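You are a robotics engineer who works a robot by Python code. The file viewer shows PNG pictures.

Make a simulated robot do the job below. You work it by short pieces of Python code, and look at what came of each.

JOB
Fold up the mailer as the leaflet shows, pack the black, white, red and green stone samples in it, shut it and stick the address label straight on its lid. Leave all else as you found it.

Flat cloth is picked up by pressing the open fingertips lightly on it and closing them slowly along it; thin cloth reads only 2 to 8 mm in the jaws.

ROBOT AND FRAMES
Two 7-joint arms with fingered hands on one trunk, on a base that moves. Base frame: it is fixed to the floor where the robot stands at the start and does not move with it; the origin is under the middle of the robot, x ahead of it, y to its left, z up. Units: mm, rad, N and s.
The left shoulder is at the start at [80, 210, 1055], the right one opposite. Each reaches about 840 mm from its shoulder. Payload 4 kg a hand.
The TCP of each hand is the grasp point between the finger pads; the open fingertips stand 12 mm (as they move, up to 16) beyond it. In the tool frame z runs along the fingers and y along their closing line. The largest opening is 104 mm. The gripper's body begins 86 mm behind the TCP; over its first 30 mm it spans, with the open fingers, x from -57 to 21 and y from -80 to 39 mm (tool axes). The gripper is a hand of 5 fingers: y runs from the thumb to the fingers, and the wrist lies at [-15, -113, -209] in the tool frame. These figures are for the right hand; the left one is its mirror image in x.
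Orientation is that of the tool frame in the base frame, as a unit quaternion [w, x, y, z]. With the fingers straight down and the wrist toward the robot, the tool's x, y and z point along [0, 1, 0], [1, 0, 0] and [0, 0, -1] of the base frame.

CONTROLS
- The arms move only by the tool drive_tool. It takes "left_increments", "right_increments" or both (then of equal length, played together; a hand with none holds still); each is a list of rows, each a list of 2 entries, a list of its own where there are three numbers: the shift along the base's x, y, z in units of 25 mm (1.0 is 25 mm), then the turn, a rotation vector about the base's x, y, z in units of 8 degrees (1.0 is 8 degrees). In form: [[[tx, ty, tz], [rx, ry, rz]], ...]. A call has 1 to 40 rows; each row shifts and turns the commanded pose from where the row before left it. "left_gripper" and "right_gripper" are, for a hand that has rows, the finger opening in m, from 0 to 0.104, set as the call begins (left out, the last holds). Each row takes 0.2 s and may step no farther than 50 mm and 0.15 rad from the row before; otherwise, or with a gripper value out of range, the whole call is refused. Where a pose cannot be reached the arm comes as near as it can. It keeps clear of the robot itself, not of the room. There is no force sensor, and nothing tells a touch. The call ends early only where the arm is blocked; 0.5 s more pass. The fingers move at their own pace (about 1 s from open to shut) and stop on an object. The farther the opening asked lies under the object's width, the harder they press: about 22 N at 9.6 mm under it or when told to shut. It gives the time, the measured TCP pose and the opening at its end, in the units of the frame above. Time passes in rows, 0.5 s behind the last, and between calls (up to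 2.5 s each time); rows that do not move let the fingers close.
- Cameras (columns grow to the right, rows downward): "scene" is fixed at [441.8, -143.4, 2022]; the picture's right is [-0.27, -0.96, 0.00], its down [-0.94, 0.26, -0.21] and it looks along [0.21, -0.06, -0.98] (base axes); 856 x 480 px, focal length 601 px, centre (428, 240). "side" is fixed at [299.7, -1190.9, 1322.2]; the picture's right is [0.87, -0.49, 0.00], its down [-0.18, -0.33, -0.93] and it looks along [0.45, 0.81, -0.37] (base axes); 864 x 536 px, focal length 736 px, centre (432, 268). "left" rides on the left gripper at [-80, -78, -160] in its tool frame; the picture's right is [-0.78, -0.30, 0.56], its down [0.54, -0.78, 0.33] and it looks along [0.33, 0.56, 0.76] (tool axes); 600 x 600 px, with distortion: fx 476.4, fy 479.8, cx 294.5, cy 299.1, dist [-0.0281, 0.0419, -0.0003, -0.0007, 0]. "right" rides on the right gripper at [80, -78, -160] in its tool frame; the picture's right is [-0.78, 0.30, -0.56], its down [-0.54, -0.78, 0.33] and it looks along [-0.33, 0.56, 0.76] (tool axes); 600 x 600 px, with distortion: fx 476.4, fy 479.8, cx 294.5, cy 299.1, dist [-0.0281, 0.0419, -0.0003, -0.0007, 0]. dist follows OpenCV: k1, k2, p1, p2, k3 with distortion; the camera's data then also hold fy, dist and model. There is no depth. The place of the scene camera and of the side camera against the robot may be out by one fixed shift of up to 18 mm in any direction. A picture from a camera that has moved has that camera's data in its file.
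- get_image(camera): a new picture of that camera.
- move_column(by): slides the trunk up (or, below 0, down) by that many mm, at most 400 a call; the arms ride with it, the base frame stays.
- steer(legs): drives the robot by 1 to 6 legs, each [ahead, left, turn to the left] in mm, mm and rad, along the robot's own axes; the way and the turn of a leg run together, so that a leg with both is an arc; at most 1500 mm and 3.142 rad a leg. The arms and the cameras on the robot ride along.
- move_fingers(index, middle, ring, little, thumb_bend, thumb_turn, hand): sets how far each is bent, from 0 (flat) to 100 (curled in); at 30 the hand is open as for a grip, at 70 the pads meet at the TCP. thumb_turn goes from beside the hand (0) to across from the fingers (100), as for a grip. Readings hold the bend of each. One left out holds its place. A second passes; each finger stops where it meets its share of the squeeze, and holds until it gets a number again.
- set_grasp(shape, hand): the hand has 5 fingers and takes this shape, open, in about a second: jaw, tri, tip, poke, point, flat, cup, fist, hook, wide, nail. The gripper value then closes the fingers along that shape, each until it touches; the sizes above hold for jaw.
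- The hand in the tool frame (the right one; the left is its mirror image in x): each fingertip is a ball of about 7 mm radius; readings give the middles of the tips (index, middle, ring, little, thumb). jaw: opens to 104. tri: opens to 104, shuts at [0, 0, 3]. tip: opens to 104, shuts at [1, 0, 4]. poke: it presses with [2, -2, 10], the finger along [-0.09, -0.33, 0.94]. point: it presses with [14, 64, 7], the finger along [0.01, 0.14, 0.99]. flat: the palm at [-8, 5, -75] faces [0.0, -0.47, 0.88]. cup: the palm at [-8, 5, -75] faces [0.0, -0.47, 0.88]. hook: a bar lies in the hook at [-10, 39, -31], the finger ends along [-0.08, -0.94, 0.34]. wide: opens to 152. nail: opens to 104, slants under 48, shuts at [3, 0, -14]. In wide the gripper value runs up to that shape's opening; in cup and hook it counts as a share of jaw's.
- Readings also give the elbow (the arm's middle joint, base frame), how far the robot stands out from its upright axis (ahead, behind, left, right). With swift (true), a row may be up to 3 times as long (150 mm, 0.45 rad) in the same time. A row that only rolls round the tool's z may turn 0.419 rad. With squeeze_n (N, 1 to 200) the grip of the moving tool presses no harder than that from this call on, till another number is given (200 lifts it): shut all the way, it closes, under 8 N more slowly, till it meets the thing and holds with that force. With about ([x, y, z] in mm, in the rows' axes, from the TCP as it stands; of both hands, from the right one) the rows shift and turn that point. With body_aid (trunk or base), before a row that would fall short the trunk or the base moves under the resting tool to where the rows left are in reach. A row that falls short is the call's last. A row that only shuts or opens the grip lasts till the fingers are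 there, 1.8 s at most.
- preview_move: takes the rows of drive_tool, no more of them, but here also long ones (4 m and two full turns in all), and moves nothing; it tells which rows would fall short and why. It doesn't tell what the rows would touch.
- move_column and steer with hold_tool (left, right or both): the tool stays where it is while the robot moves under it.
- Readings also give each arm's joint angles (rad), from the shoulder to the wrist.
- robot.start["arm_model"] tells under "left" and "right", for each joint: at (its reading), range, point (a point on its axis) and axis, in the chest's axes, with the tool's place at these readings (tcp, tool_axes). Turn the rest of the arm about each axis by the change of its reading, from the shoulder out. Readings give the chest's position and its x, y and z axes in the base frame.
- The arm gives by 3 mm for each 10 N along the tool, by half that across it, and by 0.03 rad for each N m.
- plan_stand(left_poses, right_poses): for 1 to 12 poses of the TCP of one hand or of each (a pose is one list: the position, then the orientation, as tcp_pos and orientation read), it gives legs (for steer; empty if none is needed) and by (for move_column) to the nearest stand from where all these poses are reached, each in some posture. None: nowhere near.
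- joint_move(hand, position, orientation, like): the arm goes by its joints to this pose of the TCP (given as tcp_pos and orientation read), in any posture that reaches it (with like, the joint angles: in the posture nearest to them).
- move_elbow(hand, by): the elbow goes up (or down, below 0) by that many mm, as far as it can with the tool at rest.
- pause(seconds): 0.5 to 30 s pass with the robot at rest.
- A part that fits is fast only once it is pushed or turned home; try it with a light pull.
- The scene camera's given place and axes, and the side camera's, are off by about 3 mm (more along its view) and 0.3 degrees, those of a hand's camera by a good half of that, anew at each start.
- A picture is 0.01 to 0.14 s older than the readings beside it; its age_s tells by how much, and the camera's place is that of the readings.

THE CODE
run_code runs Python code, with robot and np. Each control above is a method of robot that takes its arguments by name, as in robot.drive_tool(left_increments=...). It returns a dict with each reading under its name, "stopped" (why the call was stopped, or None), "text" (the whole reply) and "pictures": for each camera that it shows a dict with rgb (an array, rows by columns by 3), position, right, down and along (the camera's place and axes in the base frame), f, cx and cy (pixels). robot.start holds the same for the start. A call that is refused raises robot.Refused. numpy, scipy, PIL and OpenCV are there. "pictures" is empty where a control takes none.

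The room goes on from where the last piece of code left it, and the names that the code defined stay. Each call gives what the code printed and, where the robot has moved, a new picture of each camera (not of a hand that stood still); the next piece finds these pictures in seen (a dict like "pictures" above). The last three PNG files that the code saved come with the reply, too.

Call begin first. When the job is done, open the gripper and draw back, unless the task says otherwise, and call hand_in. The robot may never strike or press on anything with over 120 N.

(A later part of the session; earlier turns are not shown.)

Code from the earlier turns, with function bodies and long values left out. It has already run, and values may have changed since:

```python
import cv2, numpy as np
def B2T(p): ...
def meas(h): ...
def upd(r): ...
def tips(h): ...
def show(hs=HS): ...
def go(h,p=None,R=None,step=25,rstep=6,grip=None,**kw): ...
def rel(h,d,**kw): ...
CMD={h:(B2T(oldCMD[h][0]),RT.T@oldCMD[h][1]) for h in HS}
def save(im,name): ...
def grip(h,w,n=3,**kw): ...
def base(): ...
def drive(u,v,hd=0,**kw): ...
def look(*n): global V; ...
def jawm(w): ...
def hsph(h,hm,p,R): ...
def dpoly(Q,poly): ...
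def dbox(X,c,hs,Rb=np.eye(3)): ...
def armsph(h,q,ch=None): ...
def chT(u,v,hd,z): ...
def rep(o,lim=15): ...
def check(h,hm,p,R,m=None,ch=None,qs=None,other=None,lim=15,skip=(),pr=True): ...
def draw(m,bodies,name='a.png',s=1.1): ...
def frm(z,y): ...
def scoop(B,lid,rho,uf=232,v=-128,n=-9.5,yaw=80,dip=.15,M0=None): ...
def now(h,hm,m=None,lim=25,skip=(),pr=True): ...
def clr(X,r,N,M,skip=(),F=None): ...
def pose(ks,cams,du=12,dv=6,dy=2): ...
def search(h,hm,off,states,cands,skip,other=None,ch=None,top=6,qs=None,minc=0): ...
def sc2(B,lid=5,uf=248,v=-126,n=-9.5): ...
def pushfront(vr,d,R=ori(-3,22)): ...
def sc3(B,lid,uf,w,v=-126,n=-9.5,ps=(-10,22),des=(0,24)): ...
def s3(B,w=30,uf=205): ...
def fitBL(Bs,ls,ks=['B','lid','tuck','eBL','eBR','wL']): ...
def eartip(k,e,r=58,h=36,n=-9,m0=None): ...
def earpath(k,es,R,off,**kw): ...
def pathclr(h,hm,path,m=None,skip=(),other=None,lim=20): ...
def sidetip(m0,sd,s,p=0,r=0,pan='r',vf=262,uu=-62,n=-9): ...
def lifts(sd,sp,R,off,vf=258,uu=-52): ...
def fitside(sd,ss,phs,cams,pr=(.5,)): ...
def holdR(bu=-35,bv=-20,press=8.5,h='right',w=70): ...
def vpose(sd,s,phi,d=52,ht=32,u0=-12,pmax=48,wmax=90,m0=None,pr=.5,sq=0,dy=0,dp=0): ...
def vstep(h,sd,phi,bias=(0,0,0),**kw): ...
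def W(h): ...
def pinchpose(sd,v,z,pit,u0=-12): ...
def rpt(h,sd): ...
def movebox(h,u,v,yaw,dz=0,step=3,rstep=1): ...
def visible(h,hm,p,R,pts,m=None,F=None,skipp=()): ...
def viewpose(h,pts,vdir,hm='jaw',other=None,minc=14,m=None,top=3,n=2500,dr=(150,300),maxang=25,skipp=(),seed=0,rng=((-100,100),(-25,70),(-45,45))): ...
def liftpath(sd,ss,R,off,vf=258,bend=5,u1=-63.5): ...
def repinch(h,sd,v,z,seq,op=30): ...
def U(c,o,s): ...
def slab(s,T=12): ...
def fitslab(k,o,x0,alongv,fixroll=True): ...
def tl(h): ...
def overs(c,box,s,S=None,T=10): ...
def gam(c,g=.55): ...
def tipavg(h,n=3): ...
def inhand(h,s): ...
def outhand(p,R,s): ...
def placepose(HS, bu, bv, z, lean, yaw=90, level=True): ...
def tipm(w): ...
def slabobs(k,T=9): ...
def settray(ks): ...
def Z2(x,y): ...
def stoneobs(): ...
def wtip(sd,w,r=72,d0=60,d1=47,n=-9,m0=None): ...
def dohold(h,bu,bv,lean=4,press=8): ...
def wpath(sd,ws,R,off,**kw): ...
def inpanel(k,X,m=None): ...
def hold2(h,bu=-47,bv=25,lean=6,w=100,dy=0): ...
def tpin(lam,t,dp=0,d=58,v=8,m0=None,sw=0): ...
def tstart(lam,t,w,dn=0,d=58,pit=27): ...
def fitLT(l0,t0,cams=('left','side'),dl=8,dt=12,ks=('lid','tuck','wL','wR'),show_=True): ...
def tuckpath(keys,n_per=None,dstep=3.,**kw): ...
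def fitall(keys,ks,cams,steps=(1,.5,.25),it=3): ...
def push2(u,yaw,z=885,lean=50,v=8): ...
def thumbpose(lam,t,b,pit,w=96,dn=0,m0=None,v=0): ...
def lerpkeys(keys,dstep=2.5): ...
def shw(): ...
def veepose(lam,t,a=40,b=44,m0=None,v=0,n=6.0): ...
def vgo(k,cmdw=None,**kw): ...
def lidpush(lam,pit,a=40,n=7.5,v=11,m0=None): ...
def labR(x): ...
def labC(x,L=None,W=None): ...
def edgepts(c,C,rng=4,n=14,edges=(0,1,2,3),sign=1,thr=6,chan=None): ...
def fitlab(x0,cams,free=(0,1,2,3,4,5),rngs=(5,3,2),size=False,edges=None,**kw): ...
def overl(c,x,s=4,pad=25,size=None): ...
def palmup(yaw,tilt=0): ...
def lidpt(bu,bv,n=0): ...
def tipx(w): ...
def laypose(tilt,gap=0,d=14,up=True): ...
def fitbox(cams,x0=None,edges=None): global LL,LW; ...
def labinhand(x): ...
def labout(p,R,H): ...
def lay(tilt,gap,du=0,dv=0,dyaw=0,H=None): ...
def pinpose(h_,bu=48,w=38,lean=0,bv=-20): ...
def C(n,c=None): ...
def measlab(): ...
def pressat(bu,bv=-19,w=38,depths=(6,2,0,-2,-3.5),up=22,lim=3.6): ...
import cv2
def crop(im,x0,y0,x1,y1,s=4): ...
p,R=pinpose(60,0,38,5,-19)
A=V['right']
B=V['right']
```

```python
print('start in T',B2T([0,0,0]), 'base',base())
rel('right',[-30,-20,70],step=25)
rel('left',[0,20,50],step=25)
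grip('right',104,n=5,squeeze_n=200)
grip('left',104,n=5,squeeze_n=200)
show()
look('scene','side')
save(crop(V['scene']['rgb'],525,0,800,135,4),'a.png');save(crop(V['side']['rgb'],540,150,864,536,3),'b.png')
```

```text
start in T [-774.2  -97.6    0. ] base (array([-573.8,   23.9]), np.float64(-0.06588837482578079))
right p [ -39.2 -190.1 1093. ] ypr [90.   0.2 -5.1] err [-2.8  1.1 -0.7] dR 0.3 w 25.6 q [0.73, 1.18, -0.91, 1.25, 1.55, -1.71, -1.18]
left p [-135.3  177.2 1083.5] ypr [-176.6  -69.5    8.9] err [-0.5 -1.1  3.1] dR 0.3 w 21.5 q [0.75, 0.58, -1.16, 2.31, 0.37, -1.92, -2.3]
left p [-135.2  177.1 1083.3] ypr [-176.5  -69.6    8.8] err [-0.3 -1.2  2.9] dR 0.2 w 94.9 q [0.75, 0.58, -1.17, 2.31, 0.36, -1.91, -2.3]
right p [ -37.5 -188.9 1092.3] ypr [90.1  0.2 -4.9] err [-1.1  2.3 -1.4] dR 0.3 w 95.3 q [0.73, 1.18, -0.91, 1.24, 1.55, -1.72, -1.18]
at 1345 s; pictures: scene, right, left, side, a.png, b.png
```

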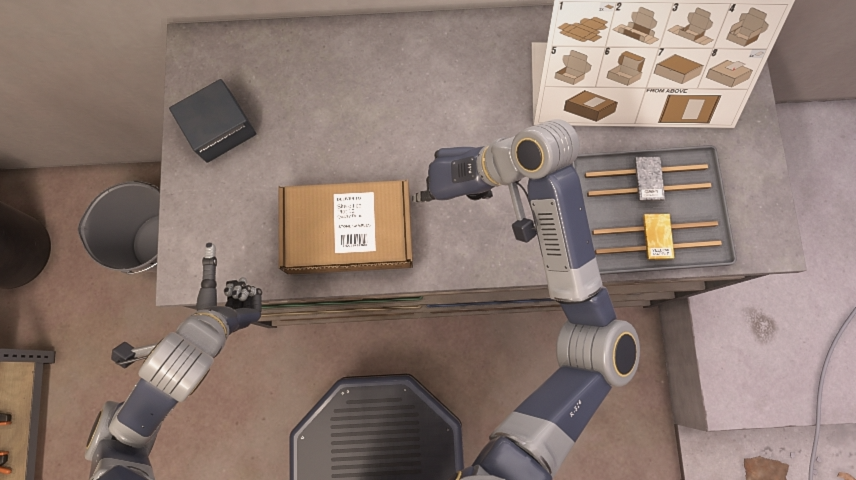

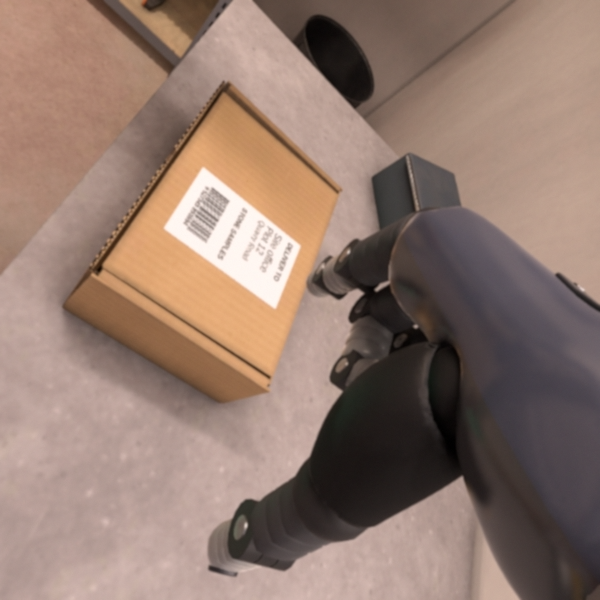

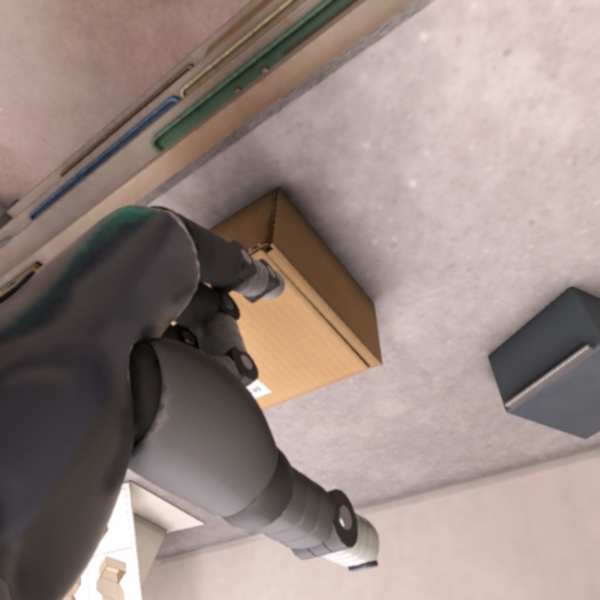

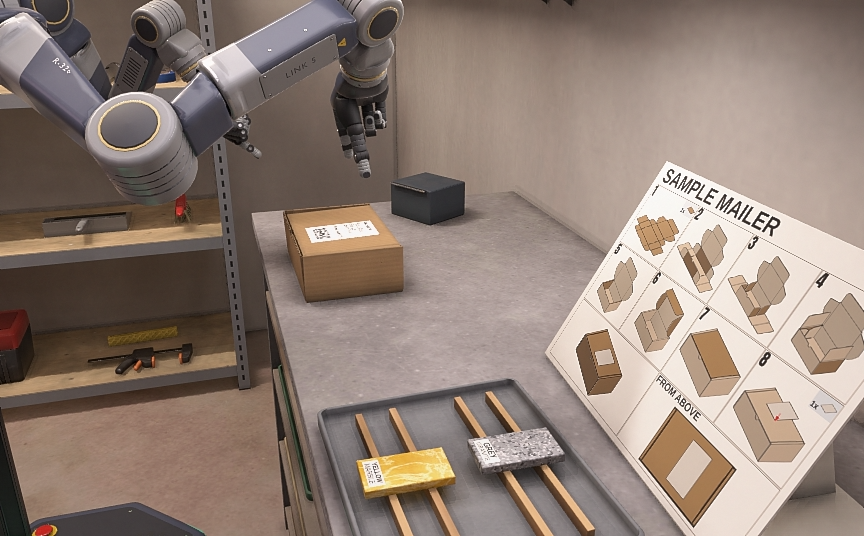

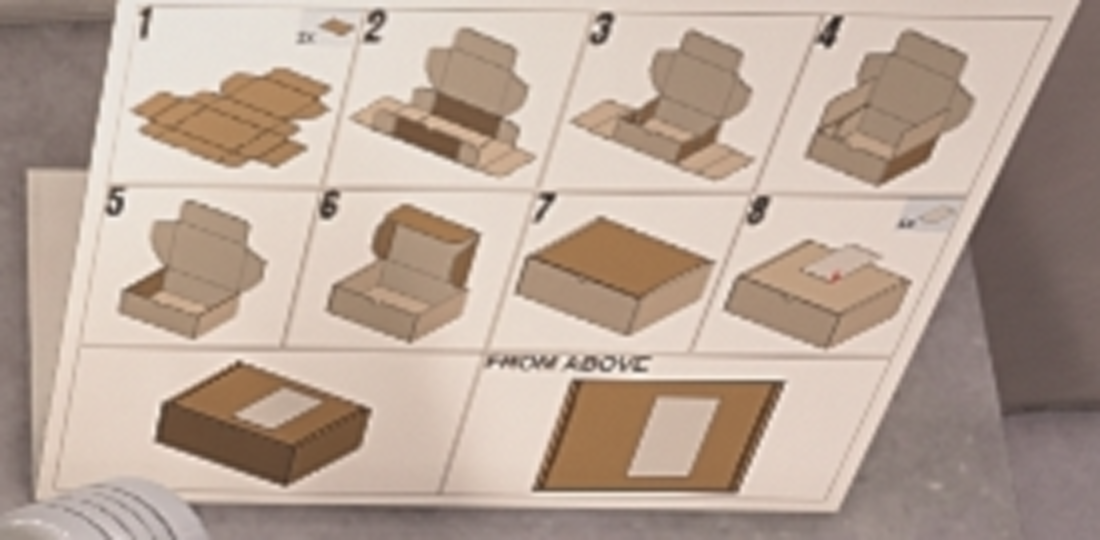

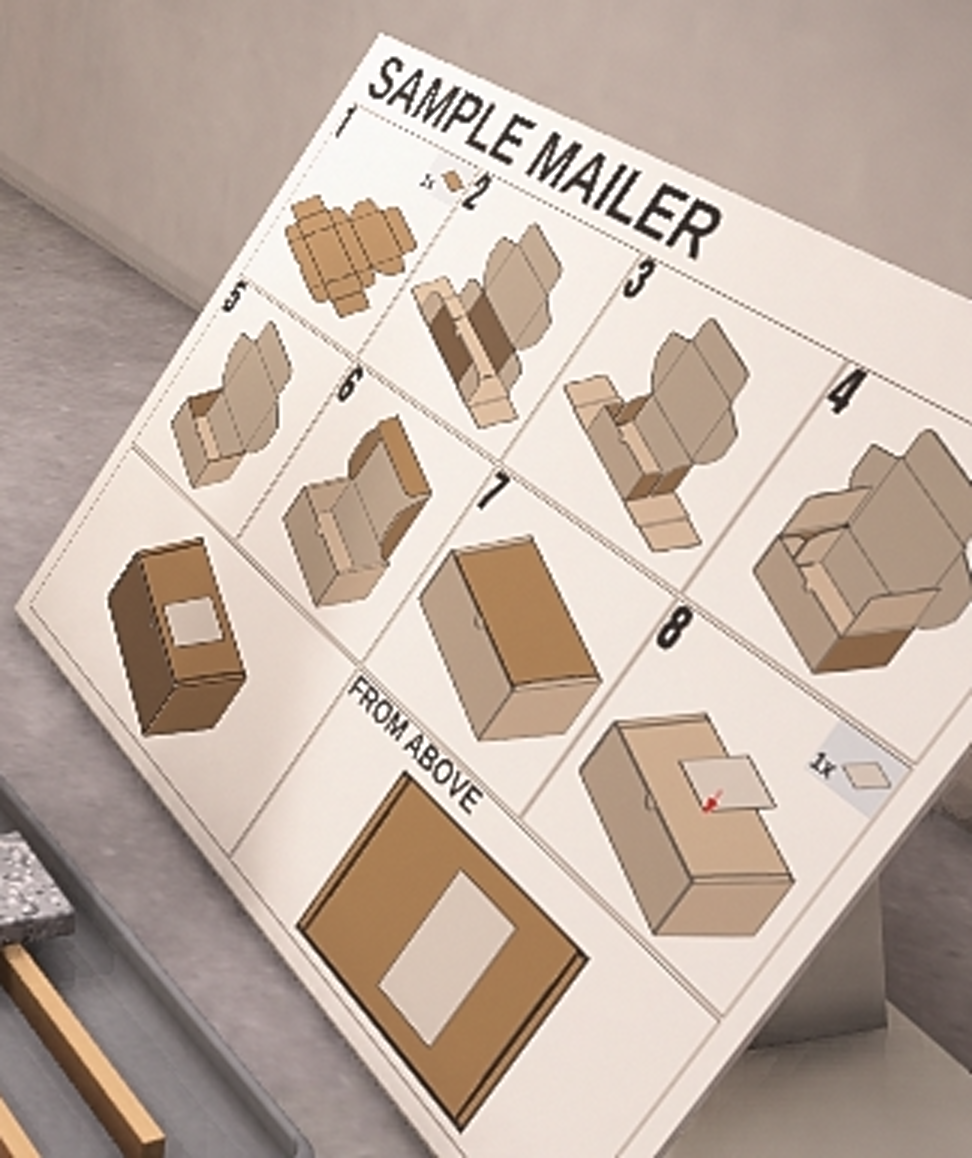

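```python
drive(-760,-40)
upd(robot.pause(seconds=15))
look('scene','side')
xb,x=measlab()
P0=robot.start['pictures']
save(np.vstack([P0['scene']['rgb'],V['scene']['rgb']]),'a.png');save(np.vstack([P0['side']['rgb'],V['side']['rgb']]),'b.png')
show()
```

```text
base (array([-764. ,  -42.5]), np.float64(0.048703184200383956))
[-33.    7.6 931.    0.4   0.    0.  155.9 249.5] n [56] med 0.06
[-32.7 -11.1 929.8   0.3  -2.2   0.5 114.   76. ] n [56, 56] med 0.14
label on lid: du 0.2 dv -18.7 dyaw -0.09
left p [-322.4  112.4 1081.3] ypr [-176.5  -69.6    8.8] err [0.5 0.2 0. ] dR 0.0 w 94.9 q [0.75, 0.58, -1.17, 2.31, 0.36, -1.91, -2.3]
right p [-224.4 -253.7 1091. ] ypr [90.2  0.3 -4.9] err [-0.   0.5 -2. ] dR 0.2 w 95.3 q [0.73, 1.18, -0.91, 1.24, 1.55, -1.72, -1.19]
at 1364 s; pictures: scene, right, left, side, a.png, b.png
```

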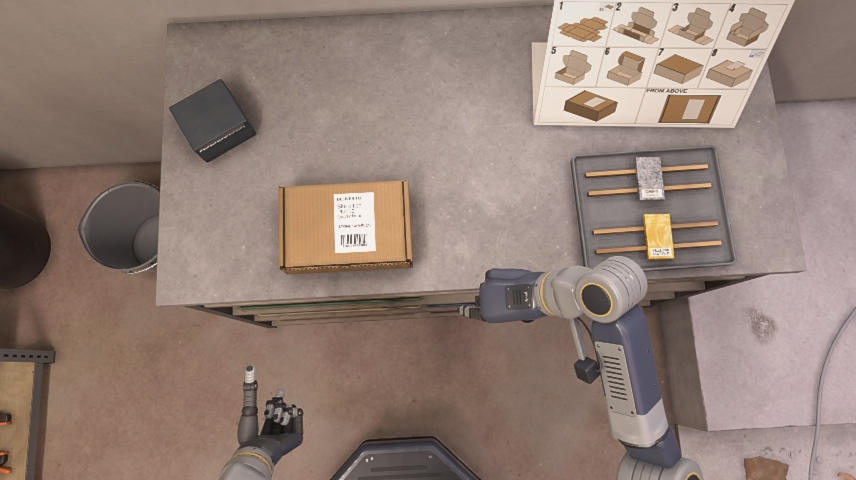

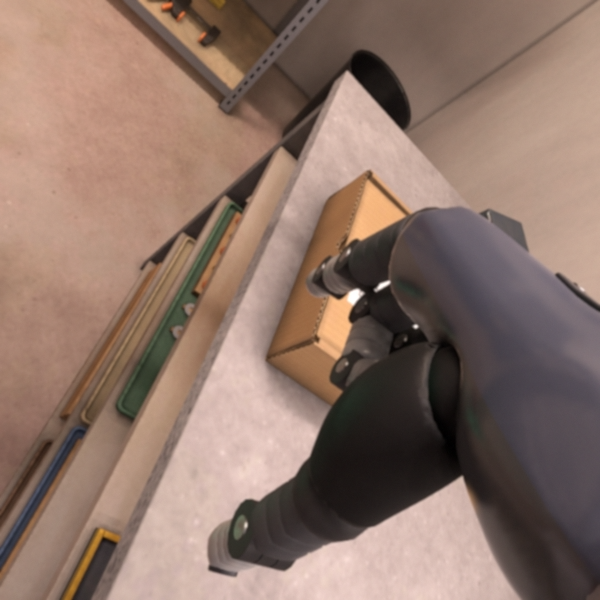

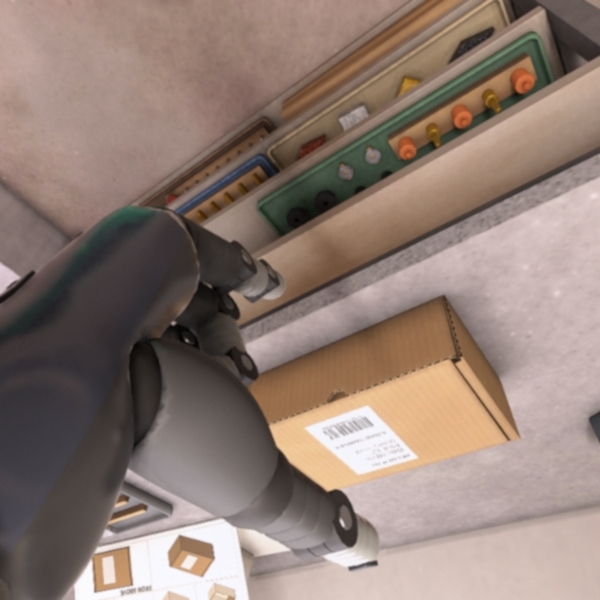

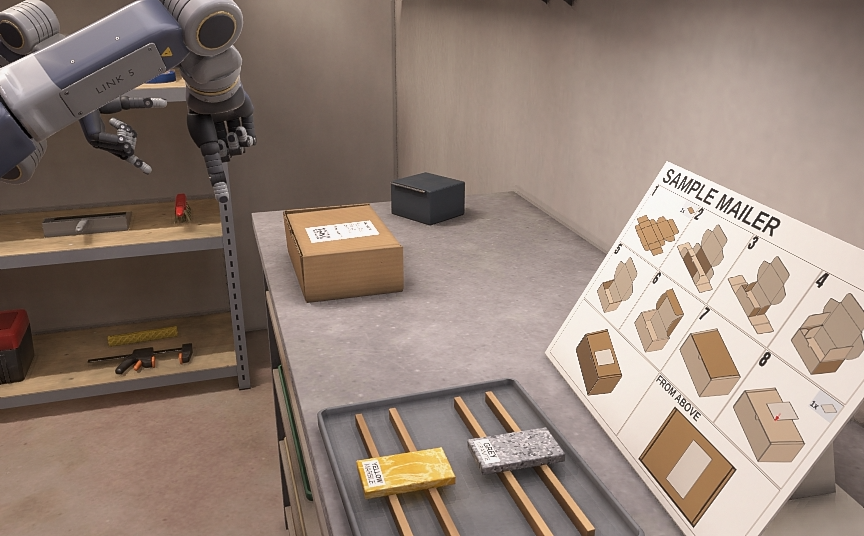

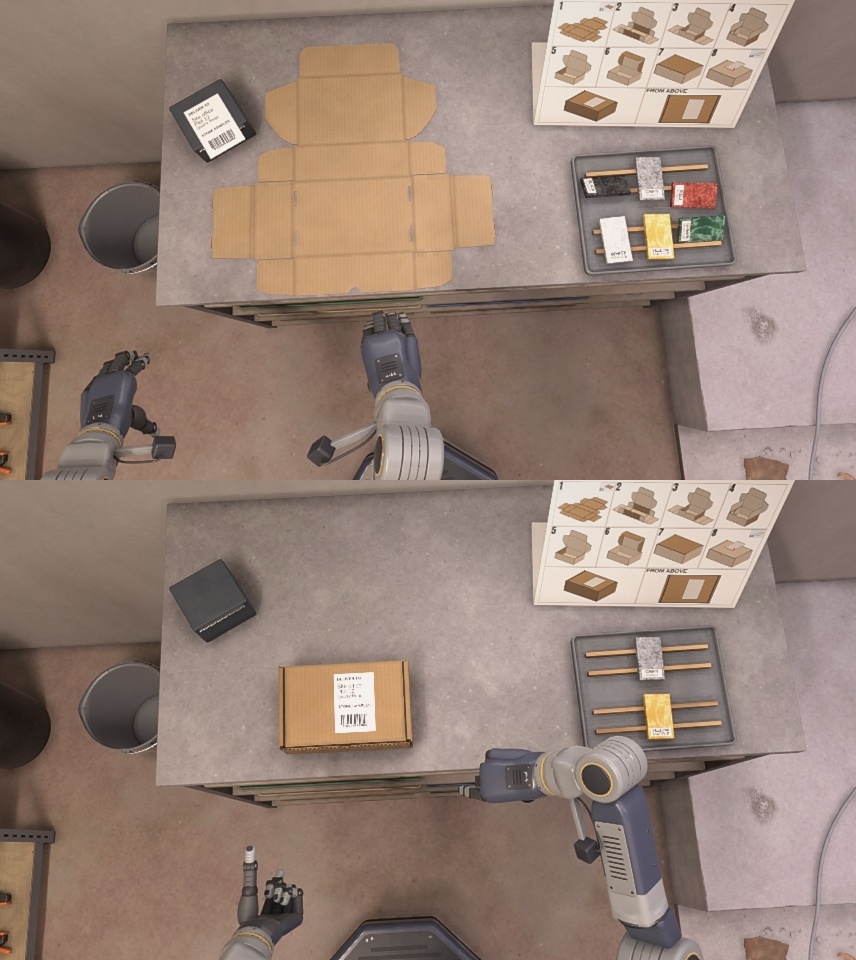

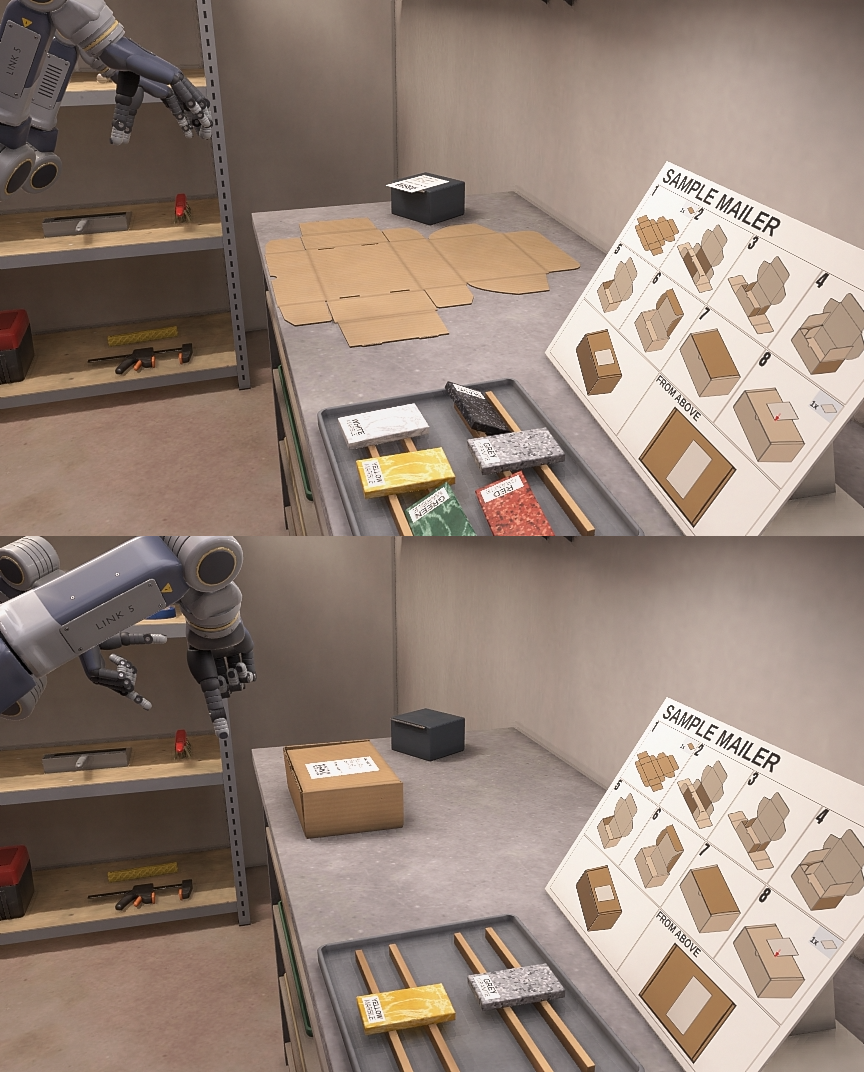

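Request:
hand_in()

```text
Handed in.
```

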